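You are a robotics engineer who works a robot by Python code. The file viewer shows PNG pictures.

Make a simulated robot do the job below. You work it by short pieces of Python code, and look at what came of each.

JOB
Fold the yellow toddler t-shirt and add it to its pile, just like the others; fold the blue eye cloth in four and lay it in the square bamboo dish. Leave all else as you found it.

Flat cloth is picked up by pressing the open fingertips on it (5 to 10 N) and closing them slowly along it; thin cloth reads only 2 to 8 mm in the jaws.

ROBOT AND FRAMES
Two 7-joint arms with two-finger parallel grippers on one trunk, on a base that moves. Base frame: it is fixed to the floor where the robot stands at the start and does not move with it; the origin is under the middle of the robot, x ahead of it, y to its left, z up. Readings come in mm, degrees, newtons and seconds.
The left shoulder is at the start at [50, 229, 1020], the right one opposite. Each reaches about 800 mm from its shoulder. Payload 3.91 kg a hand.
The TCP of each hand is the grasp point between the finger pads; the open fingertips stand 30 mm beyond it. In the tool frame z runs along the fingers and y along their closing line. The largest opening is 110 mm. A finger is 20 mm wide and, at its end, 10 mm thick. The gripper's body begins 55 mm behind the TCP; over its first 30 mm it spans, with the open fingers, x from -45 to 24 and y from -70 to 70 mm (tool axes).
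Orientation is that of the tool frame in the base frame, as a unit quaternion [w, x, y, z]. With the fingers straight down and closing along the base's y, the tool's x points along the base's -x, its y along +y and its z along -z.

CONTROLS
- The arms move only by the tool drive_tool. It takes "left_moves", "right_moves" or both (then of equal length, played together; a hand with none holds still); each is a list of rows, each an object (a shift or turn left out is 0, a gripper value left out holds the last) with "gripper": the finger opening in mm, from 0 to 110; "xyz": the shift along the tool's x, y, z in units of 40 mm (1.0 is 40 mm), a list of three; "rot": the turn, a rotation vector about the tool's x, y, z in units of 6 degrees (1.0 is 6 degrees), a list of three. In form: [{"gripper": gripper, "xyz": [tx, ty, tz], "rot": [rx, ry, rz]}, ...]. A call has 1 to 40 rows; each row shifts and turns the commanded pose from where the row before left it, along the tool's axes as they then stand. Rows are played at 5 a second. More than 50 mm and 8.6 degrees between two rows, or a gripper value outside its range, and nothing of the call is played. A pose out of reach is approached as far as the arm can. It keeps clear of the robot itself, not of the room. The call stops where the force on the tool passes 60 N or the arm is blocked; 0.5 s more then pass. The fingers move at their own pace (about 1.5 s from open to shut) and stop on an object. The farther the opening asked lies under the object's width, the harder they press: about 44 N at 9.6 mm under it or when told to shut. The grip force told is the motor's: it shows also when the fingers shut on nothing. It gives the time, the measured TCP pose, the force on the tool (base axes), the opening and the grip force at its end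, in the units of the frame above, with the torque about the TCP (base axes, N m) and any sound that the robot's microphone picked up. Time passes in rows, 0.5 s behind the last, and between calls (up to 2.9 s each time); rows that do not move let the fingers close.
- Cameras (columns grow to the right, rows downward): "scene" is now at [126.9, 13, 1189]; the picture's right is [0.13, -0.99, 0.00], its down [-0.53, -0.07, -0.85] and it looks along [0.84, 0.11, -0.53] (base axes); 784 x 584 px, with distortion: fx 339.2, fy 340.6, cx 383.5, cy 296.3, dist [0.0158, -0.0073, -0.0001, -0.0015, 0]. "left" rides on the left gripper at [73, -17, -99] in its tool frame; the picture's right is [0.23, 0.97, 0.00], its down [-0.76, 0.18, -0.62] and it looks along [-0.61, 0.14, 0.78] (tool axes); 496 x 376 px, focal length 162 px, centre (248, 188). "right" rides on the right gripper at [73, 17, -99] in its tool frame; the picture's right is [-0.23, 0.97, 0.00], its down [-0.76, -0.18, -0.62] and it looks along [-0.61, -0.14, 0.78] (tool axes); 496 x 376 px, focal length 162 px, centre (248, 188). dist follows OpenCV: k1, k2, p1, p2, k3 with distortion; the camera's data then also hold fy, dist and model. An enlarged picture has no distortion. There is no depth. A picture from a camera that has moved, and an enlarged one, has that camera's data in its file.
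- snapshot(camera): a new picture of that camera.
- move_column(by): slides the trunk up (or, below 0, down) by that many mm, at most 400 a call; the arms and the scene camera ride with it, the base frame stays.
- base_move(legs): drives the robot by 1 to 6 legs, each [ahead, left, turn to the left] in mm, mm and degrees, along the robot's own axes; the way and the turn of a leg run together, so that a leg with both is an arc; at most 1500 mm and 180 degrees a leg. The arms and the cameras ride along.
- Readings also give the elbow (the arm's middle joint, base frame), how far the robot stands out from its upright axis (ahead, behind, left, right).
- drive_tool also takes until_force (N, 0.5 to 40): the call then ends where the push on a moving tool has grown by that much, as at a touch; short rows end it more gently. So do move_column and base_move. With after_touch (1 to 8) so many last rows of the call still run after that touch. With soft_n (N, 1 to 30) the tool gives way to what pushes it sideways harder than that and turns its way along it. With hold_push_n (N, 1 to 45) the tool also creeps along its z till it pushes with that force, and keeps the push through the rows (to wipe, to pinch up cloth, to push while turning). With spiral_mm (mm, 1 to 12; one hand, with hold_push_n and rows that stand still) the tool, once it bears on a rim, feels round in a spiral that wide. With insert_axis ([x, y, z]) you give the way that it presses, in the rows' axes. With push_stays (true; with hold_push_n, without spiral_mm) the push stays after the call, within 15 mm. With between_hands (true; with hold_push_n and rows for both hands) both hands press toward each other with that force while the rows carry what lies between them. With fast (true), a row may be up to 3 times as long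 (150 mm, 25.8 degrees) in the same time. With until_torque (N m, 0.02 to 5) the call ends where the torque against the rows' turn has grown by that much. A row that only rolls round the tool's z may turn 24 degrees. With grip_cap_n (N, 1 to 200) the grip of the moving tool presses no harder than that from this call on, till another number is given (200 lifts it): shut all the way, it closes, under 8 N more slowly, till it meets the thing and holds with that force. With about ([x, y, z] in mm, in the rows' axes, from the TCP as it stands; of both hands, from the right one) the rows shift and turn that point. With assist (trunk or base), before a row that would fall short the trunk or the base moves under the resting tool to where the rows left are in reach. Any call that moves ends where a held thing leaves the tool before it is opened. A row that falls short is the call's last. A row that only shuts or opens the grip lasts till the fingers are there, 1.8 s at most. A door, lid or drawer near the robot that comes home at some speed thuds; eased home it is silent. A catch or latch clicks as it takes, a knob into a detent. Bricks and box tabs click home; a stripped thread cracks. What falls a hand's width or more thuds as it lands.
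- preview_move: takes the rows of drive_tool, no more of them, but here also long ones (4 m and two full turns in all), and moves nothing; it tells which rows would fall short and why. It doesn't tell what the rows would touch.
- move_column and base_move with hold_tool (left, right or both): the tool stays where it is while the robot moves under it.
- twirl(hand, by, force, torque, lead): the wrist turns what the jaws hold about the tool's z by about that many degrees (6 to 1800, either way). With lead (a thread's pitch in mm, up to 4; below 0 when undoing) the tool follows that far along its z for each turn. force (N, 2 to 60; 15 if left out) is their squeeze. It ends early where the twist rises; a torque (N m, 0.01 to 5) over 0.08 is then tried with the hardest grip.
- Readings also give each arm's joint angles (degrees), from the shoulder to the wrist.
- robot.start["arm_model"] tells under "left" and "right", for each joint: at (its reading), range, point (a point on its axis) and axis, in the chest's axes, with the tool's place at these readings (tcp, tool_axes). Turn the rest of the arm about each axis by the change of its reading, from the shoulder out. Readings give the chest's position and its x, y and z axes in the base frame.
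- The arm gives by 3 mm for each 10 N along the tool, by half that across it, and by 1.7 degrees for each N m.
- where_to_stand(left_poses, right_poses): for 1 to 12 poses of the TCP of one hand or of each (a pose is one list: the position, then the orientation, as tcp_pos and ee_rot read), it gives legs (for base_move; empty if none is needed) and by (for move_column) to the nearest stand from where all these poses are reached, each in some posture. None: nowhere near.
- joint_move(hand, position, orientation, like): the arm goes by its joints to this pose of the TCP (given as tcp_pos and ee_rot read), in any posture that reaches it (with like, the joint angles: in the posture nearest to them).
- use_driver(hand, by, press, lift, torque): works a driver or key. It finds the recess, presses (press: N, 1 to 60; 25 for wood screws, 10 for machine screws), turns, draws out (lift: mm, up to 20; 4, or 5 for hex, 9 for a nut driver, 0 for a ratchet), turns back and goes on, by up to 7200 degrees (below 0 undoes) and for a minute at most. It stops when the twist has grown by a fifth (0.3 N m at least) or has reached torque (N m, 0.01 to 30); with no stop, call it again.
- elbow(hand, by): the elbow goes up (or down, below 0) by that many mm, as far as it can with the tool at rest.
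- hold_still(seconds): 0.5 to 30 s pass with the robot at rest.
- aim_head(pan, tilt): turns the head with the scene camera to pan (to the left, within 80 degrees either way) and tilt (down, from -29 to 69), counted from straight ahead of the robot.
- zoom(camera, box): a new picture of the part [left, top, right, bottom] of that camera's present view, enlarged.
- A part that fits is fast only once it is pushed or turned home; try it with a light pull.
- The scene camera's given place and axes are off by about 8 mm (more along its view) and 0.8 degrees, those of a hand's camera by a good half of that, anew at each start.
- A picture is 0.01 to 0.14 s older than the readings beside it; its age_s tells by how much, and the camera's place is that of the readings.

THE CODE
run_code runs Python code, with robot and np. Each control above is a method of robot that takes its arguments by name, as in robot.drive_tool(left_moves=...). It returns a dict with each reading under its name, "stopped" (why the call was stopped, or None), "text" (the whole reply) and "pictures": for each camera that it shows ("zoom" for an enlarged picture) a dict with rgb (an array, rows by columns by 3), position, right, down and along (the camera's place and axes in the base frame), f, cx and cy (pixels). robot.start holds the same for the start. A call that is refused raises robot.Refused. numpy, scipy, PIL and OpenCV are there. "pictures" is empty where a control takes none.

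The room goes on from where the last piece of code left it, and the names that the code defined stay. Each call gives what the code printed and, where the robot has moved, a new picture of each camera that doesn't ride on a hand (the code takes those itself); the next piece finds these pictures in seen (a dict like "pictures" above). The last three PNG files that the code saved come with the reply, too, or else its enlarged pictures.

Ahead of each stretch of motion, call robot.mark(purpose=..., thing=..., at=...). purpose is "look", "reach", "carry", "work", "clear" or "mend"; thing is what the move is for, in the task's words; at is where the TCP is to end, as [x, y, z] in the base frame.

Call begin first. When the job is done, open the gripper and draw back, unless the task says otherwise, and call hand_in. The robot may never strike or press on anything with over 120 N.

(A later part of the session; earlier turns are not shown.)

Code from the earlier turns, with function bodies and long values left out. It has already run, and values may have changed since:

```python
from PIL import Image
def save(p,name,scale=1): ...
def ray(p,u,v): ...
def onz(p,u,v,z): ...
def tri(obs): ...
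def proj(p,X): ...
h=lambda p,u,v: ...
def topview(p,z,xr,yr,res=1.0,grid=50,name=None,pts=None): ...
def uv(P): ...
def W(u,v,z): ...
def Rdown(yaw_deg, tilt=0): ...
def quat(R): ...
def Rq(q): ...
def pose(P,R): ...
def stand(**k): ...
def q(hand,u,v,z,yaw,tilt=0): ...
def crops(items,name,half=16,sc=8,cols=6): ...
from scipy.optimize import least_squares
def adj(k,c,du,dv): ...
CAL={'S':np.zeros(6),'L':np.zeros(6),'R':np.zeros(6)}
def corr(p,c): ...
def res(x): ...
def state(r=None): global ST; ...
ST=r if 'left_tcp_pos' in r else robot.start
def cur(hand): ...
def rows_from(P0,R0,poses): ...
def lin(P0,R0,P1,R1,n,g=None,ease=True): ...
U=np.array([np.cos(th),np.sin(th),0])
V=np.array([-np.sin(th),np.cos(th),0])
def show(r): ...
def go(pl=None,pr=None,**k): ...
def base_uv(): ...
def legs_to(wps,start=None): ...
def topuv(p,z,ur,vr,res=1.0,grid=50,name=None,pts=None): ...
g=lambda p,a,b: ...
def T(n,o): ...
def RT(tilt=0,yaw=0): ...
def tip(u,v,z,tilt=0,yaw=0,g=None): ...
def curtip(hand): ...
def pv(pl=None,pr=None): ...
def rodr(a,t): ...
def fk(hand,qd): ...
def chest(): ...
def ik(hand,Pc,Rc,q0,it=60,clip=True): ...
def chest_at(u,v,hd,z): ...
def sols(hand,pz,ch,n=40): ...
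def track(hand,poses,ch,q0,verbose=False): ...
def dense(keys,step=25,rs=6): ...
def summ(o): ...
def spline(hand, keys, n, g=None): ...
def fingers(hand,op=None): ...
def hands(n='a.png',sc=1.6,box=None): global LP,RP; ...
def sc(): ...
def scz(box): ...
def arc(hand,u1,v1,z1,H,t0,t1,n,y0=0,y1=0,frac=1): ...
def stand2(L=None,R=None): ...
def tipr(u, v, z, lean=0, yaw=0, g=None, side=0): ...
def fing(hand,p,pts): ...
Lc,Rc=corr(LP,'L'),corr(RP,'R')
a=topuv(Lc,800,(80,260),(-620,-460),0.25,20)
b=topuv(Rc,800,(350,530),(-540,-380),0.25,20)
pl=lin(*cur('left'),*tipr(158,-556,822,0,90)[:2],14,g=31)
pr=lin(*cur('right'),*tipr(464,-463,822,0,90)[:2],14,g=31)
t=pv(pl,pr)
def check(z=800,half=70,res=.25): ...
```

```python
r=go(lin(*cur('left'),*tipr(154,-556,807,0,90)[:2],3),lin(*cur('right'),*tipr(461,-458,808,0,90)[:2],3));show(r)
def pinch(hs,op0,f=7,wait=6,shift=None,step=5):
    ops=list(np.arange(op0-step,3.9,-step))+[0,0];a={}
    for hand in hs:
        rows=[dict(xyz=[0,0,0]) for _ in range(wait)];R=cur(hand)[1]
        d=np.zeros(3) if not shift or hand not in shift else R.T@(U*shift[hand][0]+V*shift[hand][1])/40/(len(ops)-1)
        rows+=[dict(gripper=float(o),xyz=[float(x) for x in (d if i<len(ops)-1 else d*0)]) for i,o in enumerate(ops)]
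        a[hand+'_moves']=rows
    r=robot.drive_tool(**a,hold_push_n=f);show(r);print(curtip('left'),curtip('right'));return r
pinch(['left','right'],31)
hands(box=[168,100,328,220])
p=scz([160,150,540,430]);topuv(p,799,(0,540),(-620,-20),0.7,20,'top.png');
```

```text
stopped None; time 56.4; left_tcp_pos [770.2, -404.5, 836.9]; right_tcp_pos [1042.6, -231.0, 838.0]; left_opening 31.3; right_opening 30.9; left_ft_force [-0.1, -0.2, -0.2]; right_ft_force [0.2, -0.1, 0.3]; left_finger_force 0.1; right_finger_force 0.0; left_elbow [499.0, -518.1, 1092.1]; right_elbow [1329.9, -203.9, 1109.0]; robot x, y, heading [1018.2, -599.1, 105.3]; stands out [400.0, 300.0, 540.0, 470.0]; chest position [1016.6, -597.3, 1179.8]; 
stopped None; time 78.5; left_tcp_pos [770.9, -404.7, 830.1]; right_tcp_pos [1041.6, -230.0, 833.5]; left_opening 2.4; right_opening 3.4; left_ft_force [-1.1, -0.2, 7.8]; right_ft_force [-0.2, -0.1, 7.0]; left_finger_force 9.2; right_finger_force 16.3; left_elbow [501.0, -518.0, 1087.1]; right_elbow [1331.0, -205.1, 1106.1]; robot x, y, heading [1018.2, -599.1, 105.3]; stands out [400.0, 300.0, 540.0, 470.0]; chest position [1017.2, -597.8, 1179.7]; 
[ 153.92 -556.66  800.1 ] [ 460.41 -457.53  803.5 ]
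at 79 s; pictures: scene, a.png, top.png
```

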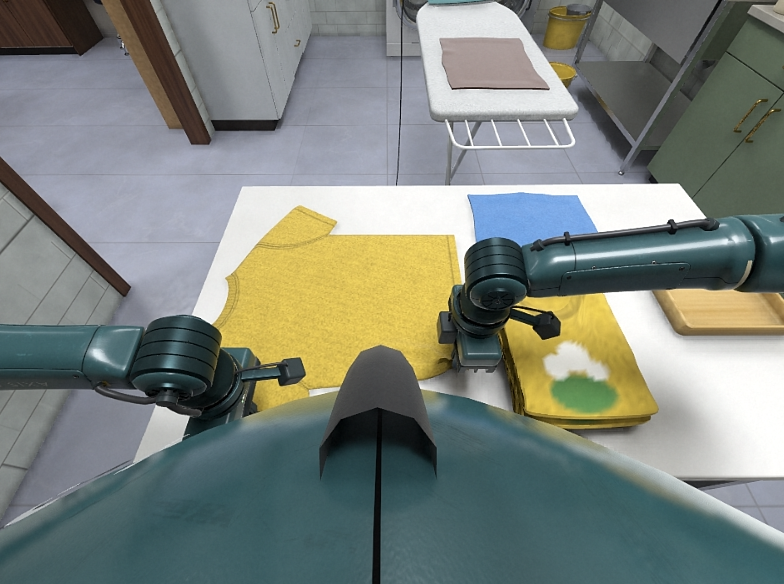

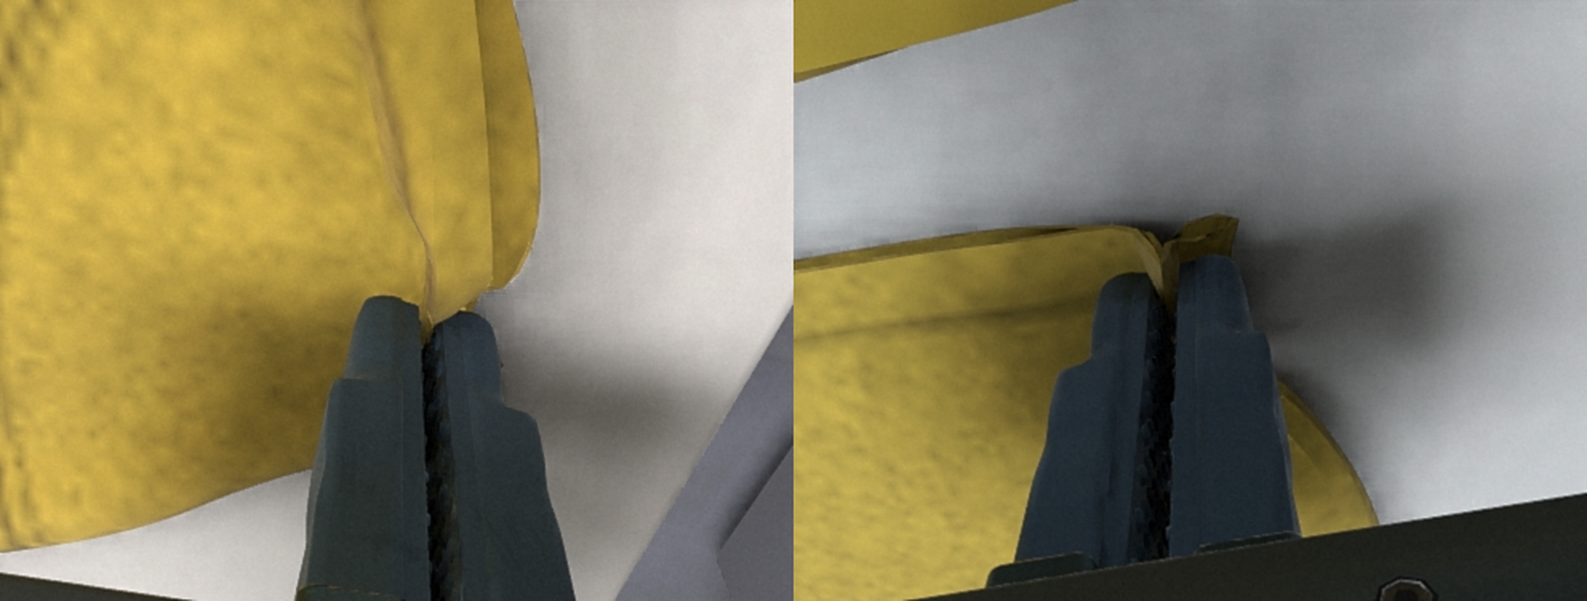

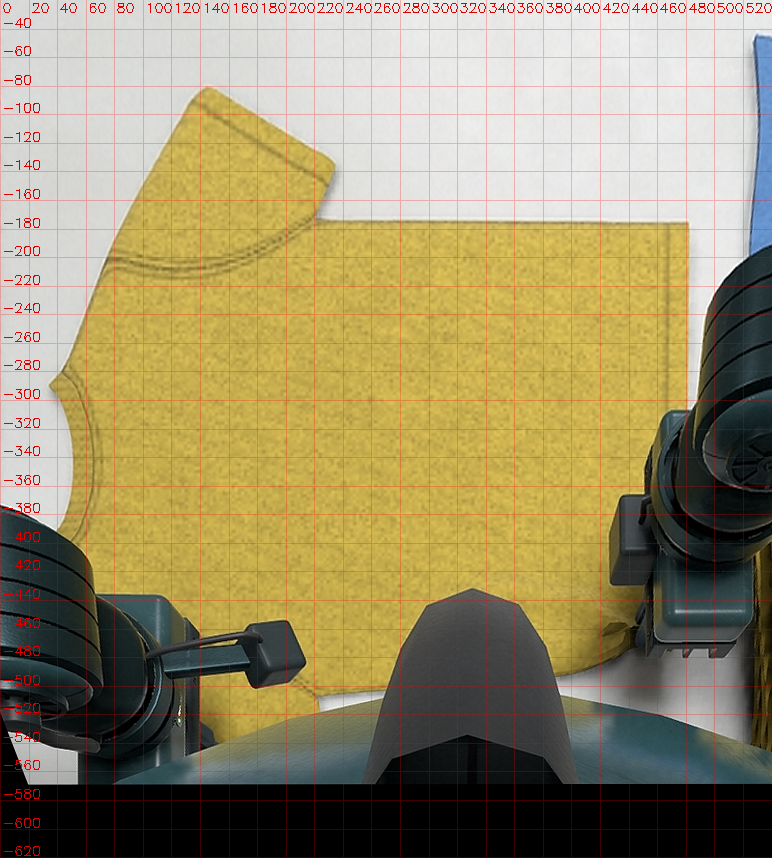

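```python
def arcr(hand,u1,v1,z1,H,t0,t1,n,y0=90,y1=90,s0=0,s1=0,g=None):
    a=curtip(hand);o=[]
    for i in range(1,n+1):
        t=i/n;t=.5*t+.5*(3*t*t-2*t**3);ph=np.pi*t;s=(1-np.cos(ph))/2
        s=.8*s+.2*t
        o.append(tipr(a[0]+(u1-a[0])*s,a[1]+(v1-a[1])*s,a[2]+(z1-a[2])*s+H*np.sin(ph),t0+(t1-t0)*t,y0+(y1-y0)*t,g,s0+(s1-s0)*t))
    return o
pl=arcr('left',152,-330,828,88,0,-25,18,g=0);pr=arcr('right',463,-420,820,18,0,-42,18,g=0)
if 'every row' in pv(pl,pr):
    robot.mark(purpose='work',thing='fold the near side of the yellow t-shirt',at=list(pl[-1][0]))
    r=go(pl,pr);show(r);print(curtip('left'),curtip('right'))
    hands(box=[118,60,378,256])
    p=scz([180,180,520,400]);save(p,'b.png',1.5);topuv(p,801,(0,540),(-520,-60),0.6,20,'top.png')
```

```text
every row is in reach
stopped None; time 82.6; left_tcp_pos [705.9, -174.5, 852.1]; right_tcp_pos [1028.9, -174.9, 839.0]; left_opening 2.4; right_opening 3.4; left_ft_force [-0.3, 0.1, -0.1]; right_ft_force [0.1, 0.2, 0.4]; left_finger_force 8.8; right_finger_force 16.0; left_elbow [597.1, -375.0, 1097.0]; right_elbow [1241.2, -193.7, 1080.1]; robot x, y, heading [1018.2, -599.1, 105.3]; stands out [630.0, 300.0, 410.0, 390.0]; chest position [1016.9, -597.0, 1178.9]; 
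[ 150.62 -330.34  824.96] [ 462.71 -421.18  816.7 ]
at 83 s; pictures: scene, a.png, b.png, top.png
```

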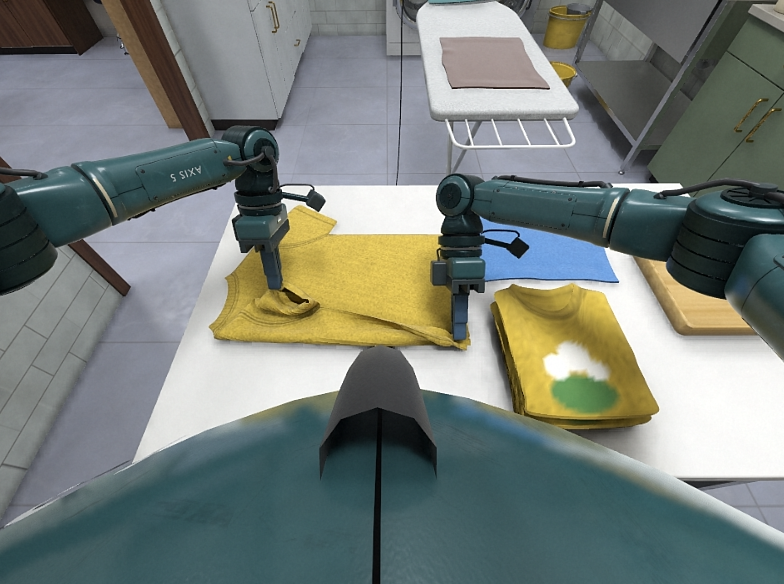

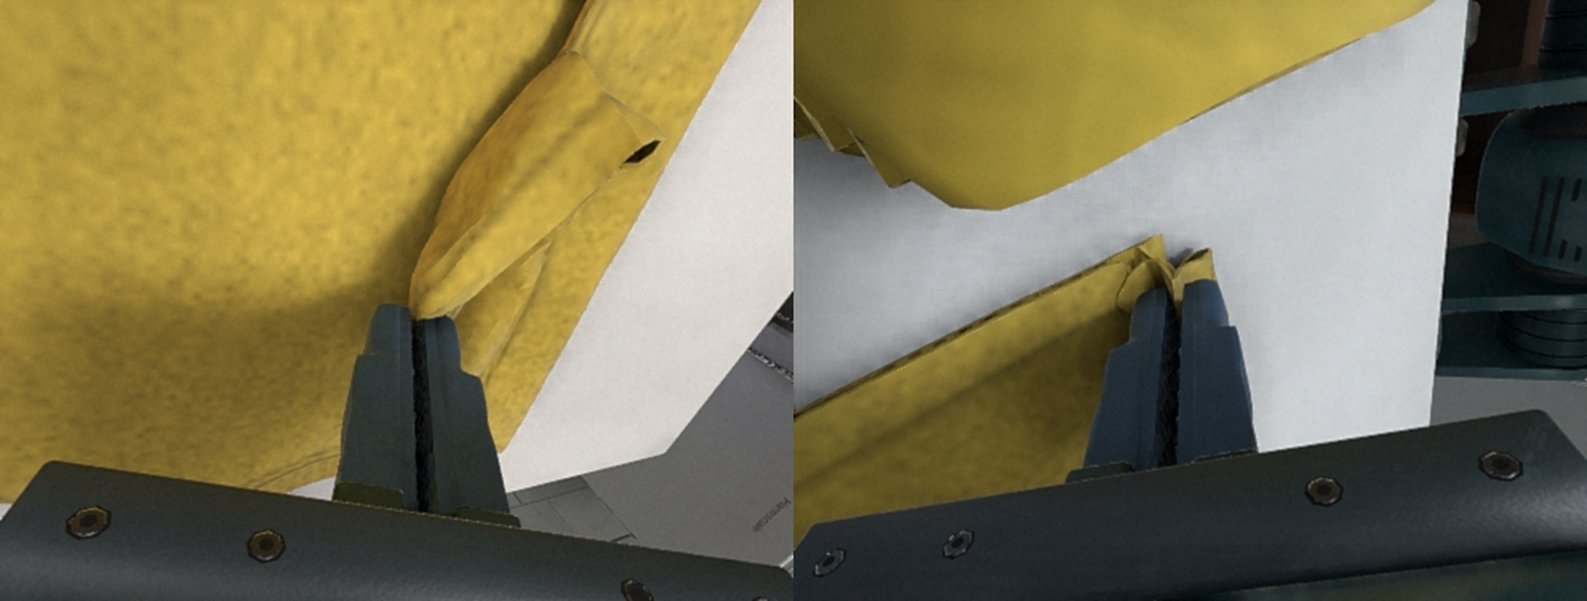

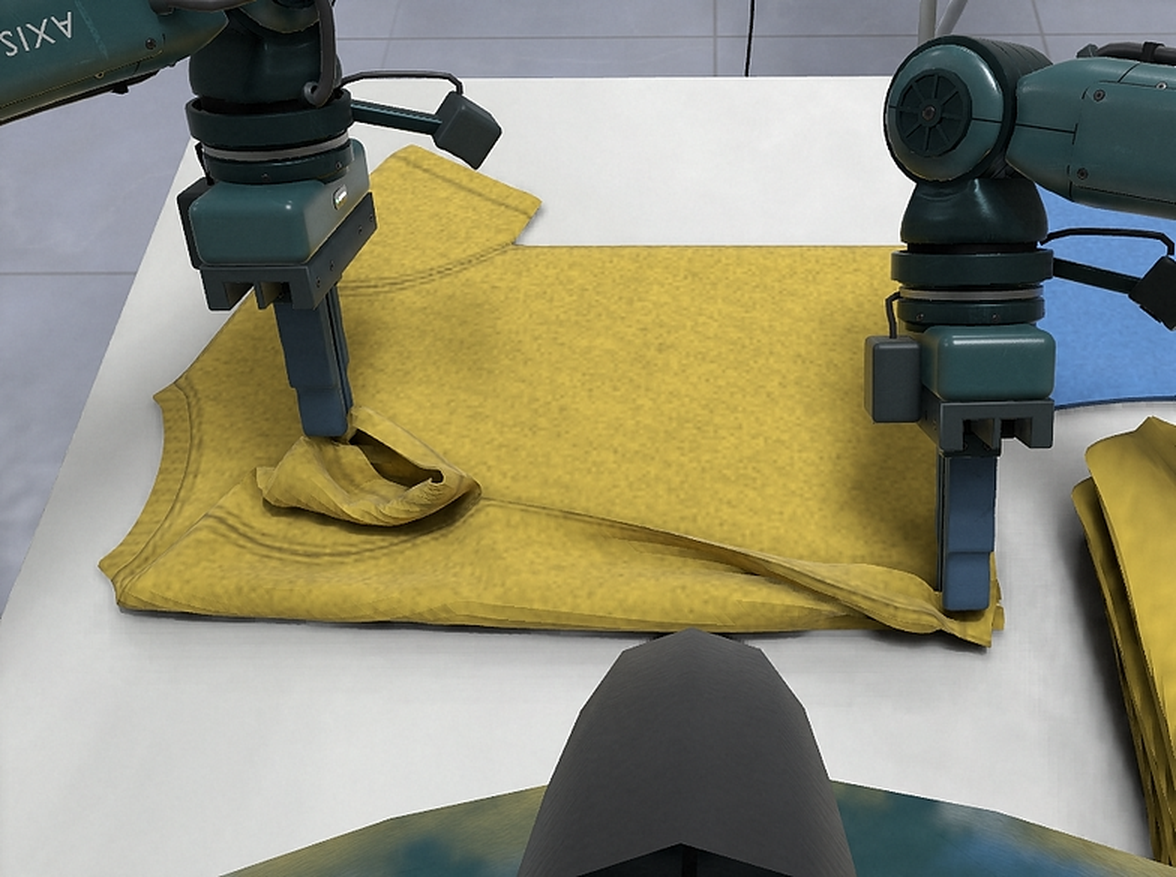

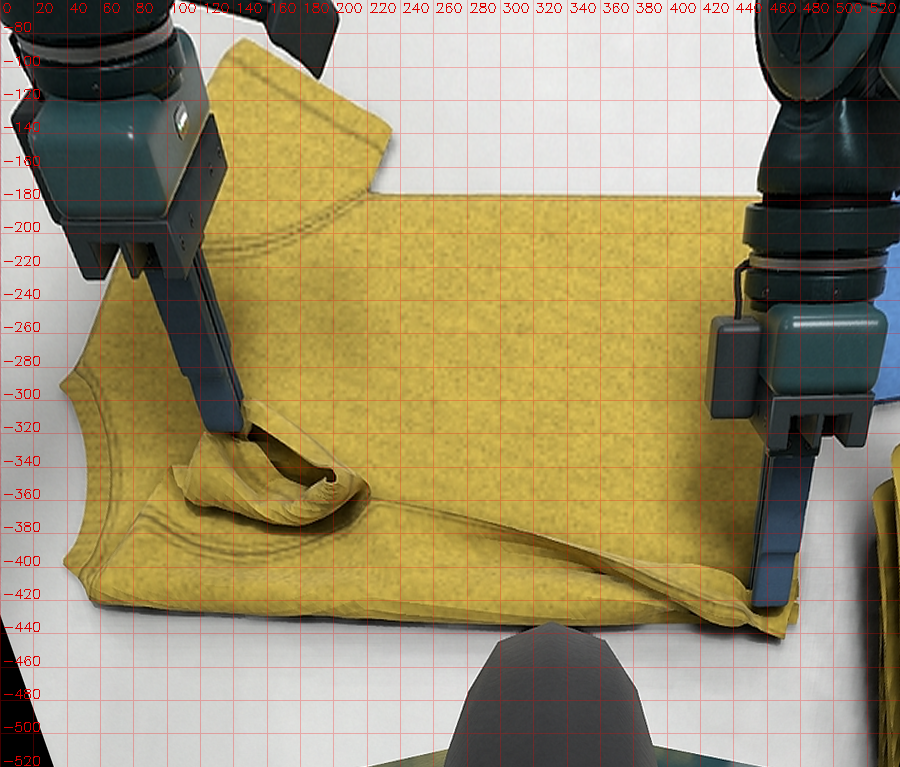

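```python
a=robot.zoom(camera='right',box=[195,115,295,190])['pictures']['zoom'];save(a,'a.png',2)
b=robot.zoom(camera='scene',box=[370,290,490,380])['pictures']['zoom'];save(b,'b.png',1.3)
c=robot.zoom(camera='scene',box=[220,265,340,355])['pictures']['zoom'];save(c,'c.png',1.3)
print(ST['left_joint angles'],ST['right_joint angles'])
```

```text
[73.4, 25.8, -89.9, 61.3, -84.9, 97.0, -54.4] [70.9, 21.3, -96.0, 66.9, 108.8, -100.5, -43.4]
at 83 s; pictures: a.png, b.png, c.png
```

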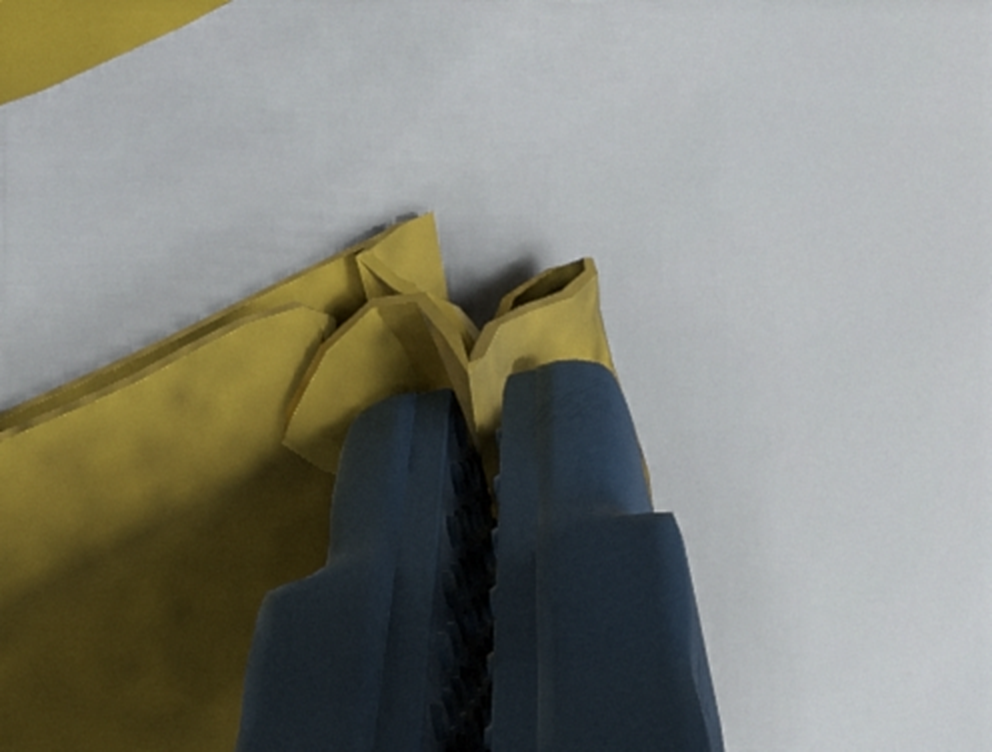

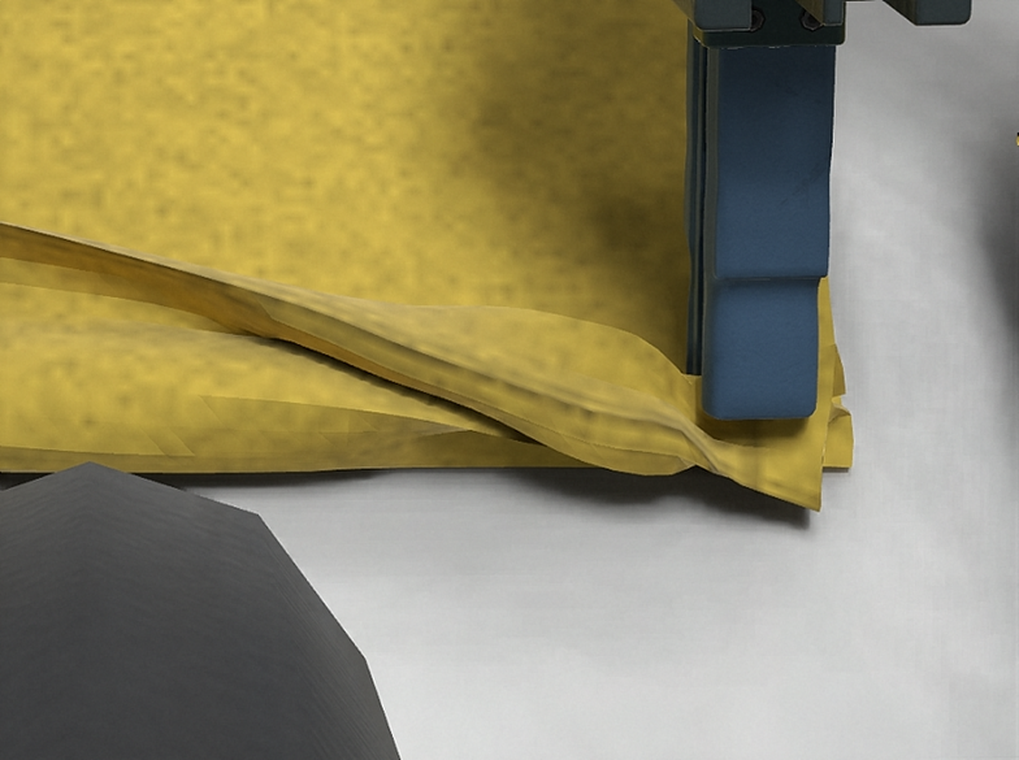

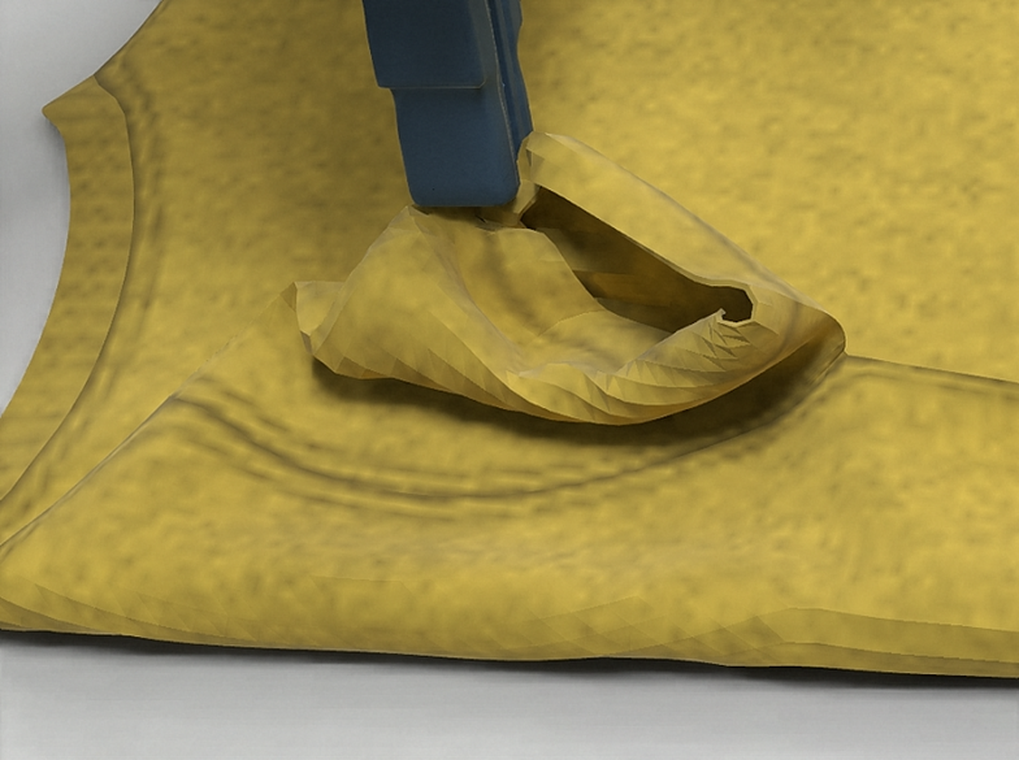

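```python
pl=lin(*cur('left'),*tipr(149,-293,822,-28,90)[:2],5);pr=lin(*cur('right'),*tipr(464,-409,815,-46,90)[:2],5)
if 'every row' in pv(pl,pr):
    r=go(pl,pr);show(r);print(curtip('left'),curtip('right'))
    hands(box=[168,90,328,211])
    p=scz([180,200,520,380]);save(p,'b.png',1.5);topuv(p,801,(0,540),(-520,-60),0.6,20,'top.png')
```

```text
every row is in reach
stopped None; time 84.3; left_tcp_pos [694.3, -137.5, 848.0]; right_tcp_pos [1026.9, -161.0, 836.0]; left_opening 2.4; right_opening 3.4; left_ft_force [-0.4, 0.2, -0.4]; right_ft_force [0.0, -0.3, 1.0]; left_finger_force 8.6; right_finger_force 15.7; left_elbow [653.0, -339.8, 1095.0]; right_elbow [1217.9, -196.1, 1074.0]; robot x, y, heading [1018.2, -599.1, 105.3]; stands out [680.0, 300.0, 340.0, 360.0]; chest position [1016.8, -597.1, 1178.9]; 
[ 148.71 -292.91  821.51] [ 464.22 -408.78  815.2 ]
at 85 s; pictures: scene, a.png, b.png, top.png
```

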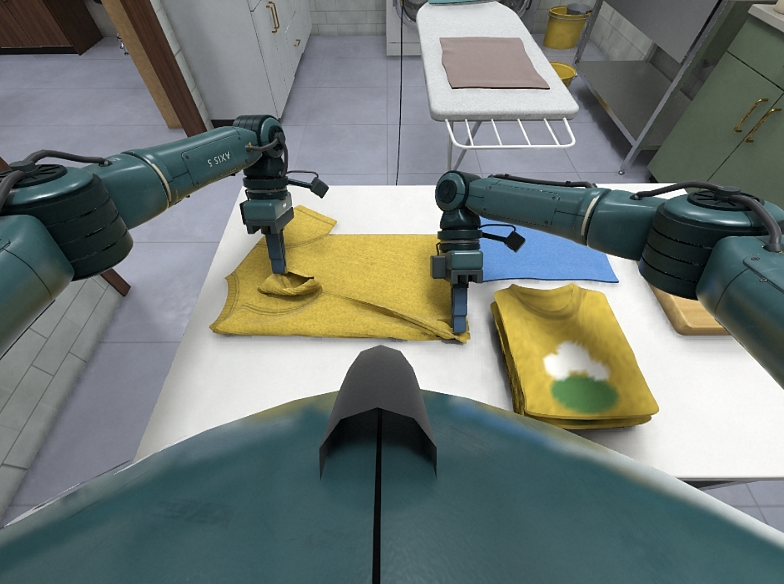

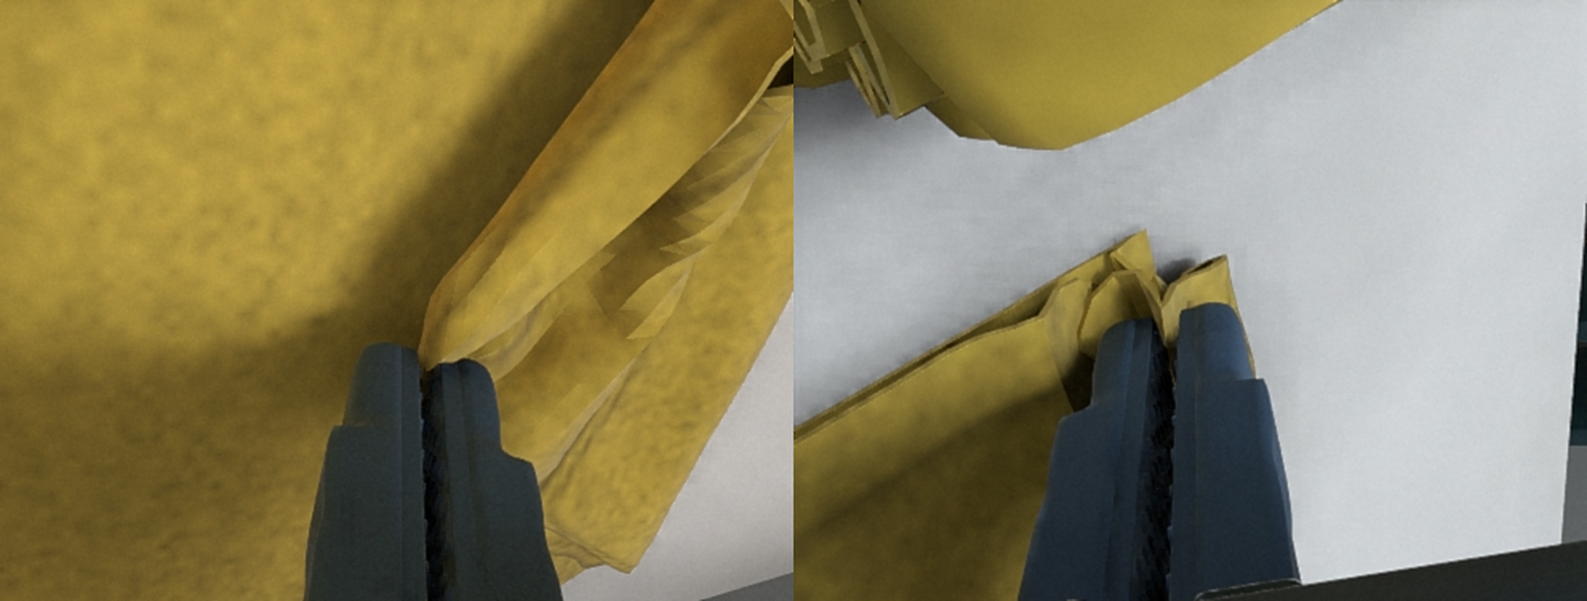

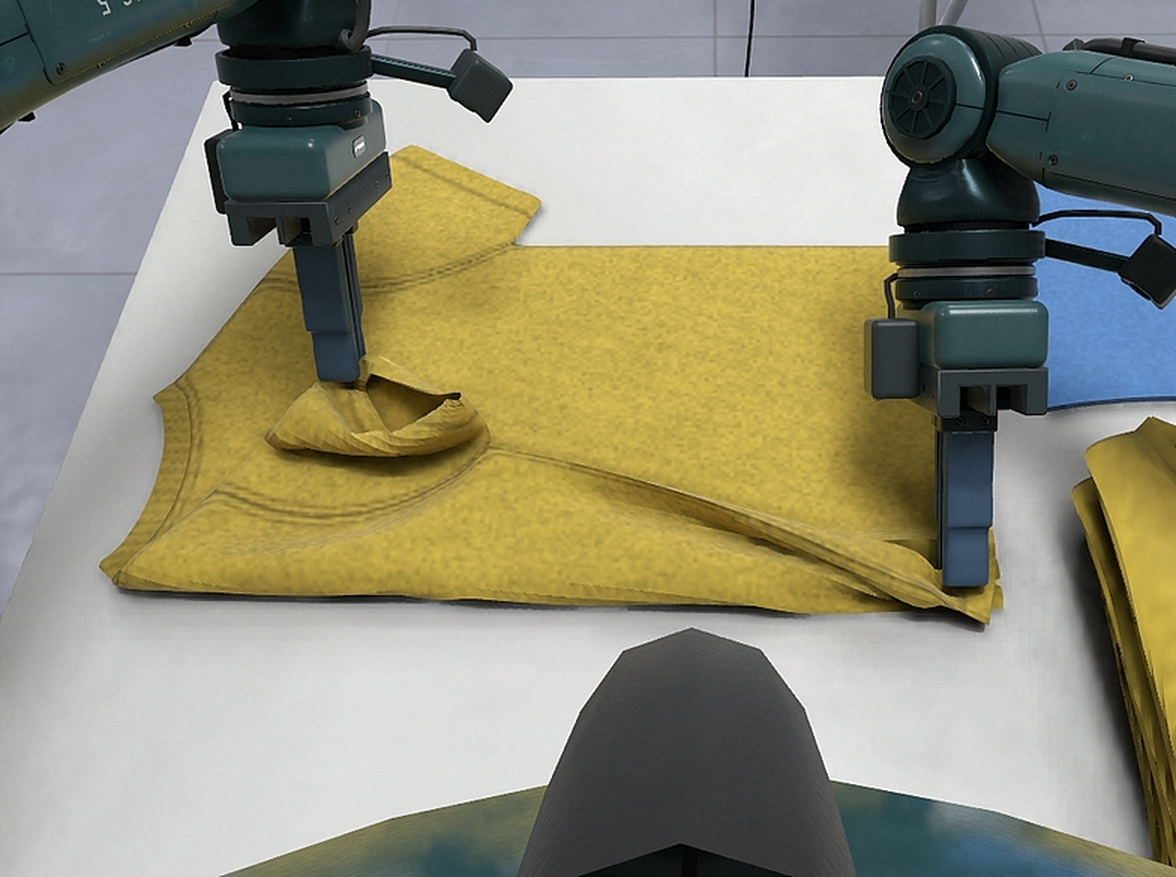

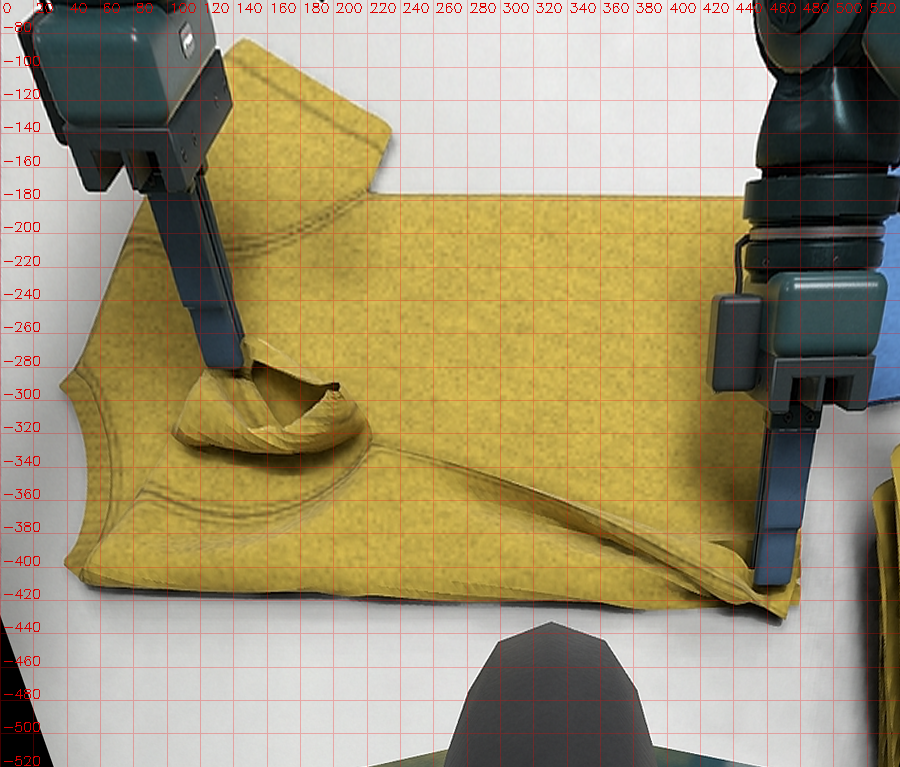

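```python
pl=spline('left',[tipr(150,-345,885,-32,90),tipr(151,-415,925,-36,90)],8);pr=spline('right',[tipr(464,-420,826,-46,90),tipr(464,-432,832,-46,90)],8)
if 'every row' in pv(pl,pr):
    robot.mark(purpose='mend',thing='near side fold of the yellow t-shirt (roll it back to its line)',at=list(pl[-1][0]))
    r=go(pl,pr);show(r);print(curtip('left'),curtip('right'))
    hands(box=[118,40,378,236])
    p=scz([180,200,520,400]);save(p,'b.png',1.5);topuv(p,801,(0,540),(-520,-60),0.6,20,'top.png')
```

```text
every row is in reach
stopped None; time 86.6; left_tcp_pos [726.3, -251.4, 949.7]; right_tcp_pos [1032.7, -183.6, 852.8]; left_opening 2.4; right_opening 3.4; left_ft_force [-0.7, 0.5, -0.7]; right_ft_force [-0.3, 0.1, 0.0]; left_finger_force 8.5; right_finger_force 15.4; left_elbow [554.1, -401.0, 1161.9]; right_elbow [1242.9, -192.1, 1084.1]; robot x, y, heading [1018.2, -599.1, 105.3]; stands out [590.0, 300.0, 460.0, 390.0]; chest position [1016.9, -597.2, 1177.6]; 
[ 150.39 -414.74  925.42] [ 464.01 -432.06  831.94]
at 87 s; pictures: scene, a.png, b.png, top.png
```

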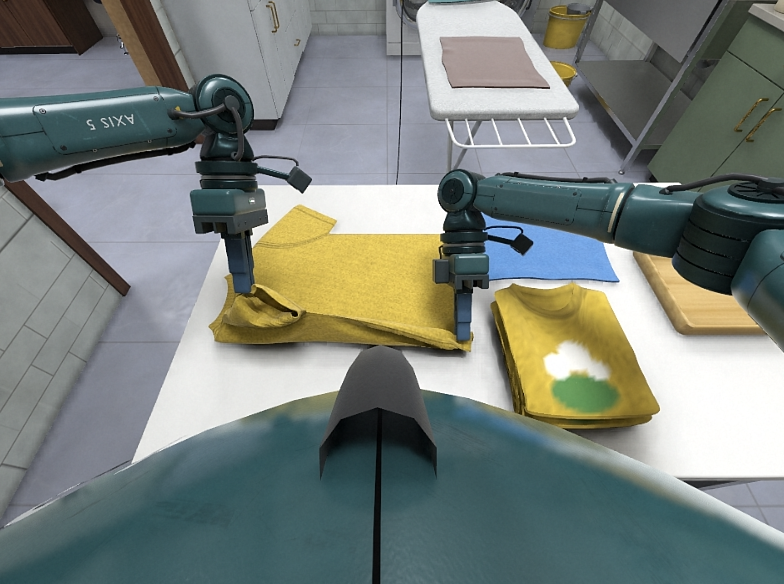

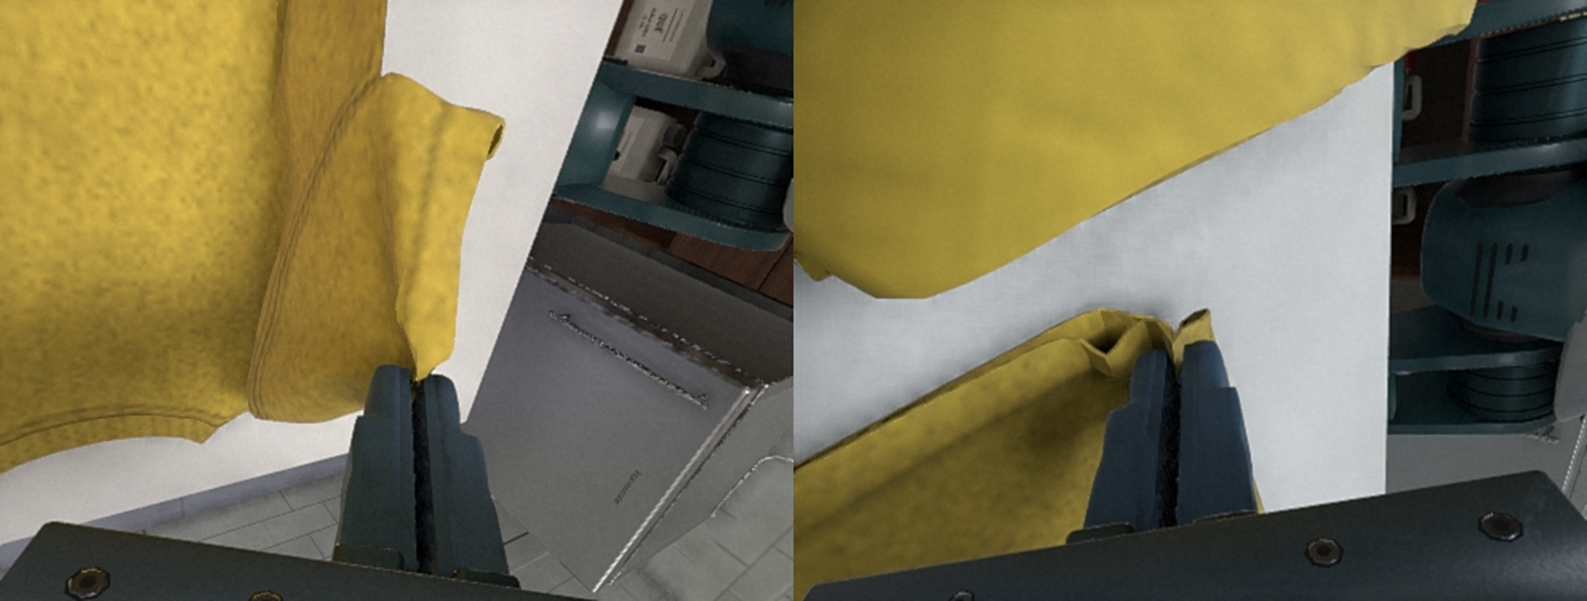

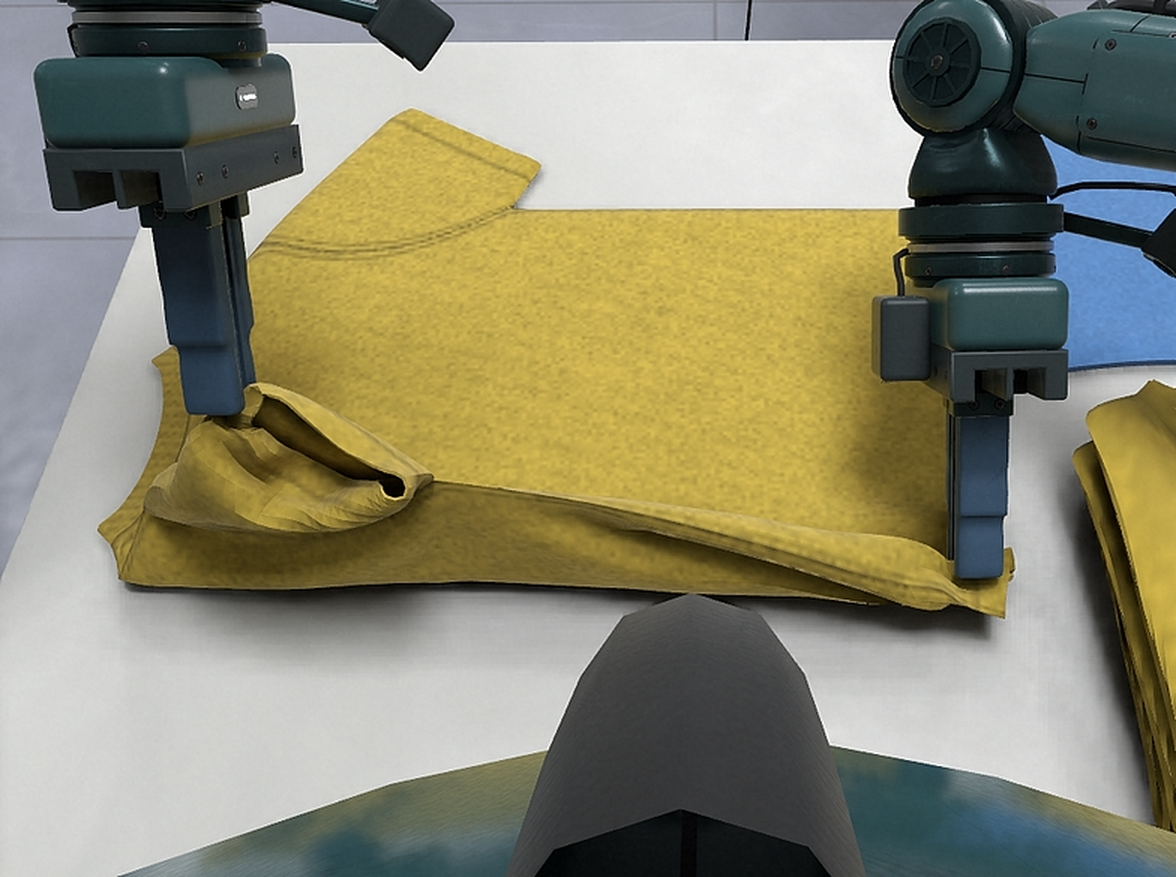

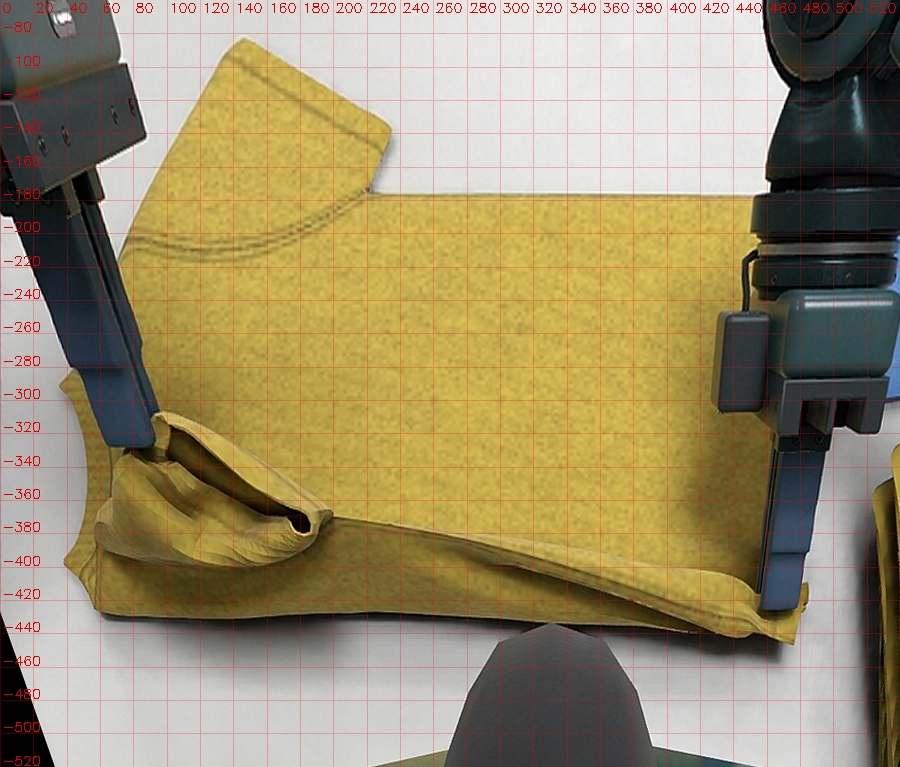

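```python
pl=spline('left',[tipr(150,-362,895,-34,90),tipr(150,-333,824,-32,90)],8);pr=spline('right',[tipr(464,-423,826,-46,90),tipr(464,-417,817,-46,90)],8)
pl2=[tipr(150,-332,825,-32,90,10),tipr(150,-330,827,-32,90,17),tipr(150,-322,830,-30,90,22),tipr(150,-305,838,-26,90),tipr(150,-280,856,-20,90),tipr(150,-260,880,-13,90),tipr(150,-250,900,-7,90)]
pr2=[tipr(464,-416,819,-46,90,10),tipr(464,-414,821,-46,90,16),tipr(464,-406,822,-44,90,18),tipr(464,-390,826,-39,90),tipr(464,-368,840,-32,90),tipr(464,-350,862,-25,90),tipr(464,-340,885,-18,90)]
if 'every row' in pv(pl+pl2,pr+pr2):
    robot.mark(purpose='work',thing='fold the near side of the yellow t-shirt',at=list(pl[-1][0]))
    r=go(pl,pr);show(r)
    robot.mark(purpose='clear',thing='near side of the yellow t-shirt',at=list(pl2[-1][0]))
    r=go(pl2,pr2);show(r);print(curtip('left'),curtip('right'))
    hands(box=[118,10,378,206])
    p=scz([180,200,520,400]);save(p,'b.png',1.5);topuv(p,801,(0,540),(-520,-60),0.6,20,'top.png')
```

```text
every row is in reach
stopped None; time 89.6; left_tcp_pos [706.7, -174.3, 848.6]; right_tcp_pos [1029.3, -168.7, 838.0]; left_opening 2.4; right_opening 3.4; left_ft_force [-0.7, 0.3, 0.2]; right_ft_force [-0.3, 0.2, 0.3]; left_finger_force 7.6; right_finger_force 15.4; left_elbow [620.9, -352.9, 1109.0]; right_elbow [1227.0, -194.1, 1076.2]; robot x, y, heading [1018.2, -599.1, 105.3]; stands out [650.0, 300.0, 380.0, 370.0]; chest position [1016.9, -597.0, 1177.6]; 
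stopped None; time 91.6; left_tcp_pos [686.2, -105.4, 930.4]; right_tcp_pos [1012.0, -106.7, 913.0]; left_opening 21.8; right_opening 18.4; left_ft_force [-0.3, 0.0, -0.3]; right_ft_force [-0.4, 0.1, -0.1]; left_finger_force 0.0; right_finger_force 0.1; left_elbow [590.0, -365.9, 1168.0]; right_elbow [1263.2, -182.1, 1143.0]; robot x, y, heading [1018.2, -599.1, 105.3]; stands out [640.0, 300.0, 420.0, 410.0]; chest position [1016.7, -596.7, 1178.9]; 
[ 149.31 -249.35  900.62] [ 463.71 -340.05  884.45]
at 92 s; pictures: scene, a.png, b.png, top.png
```

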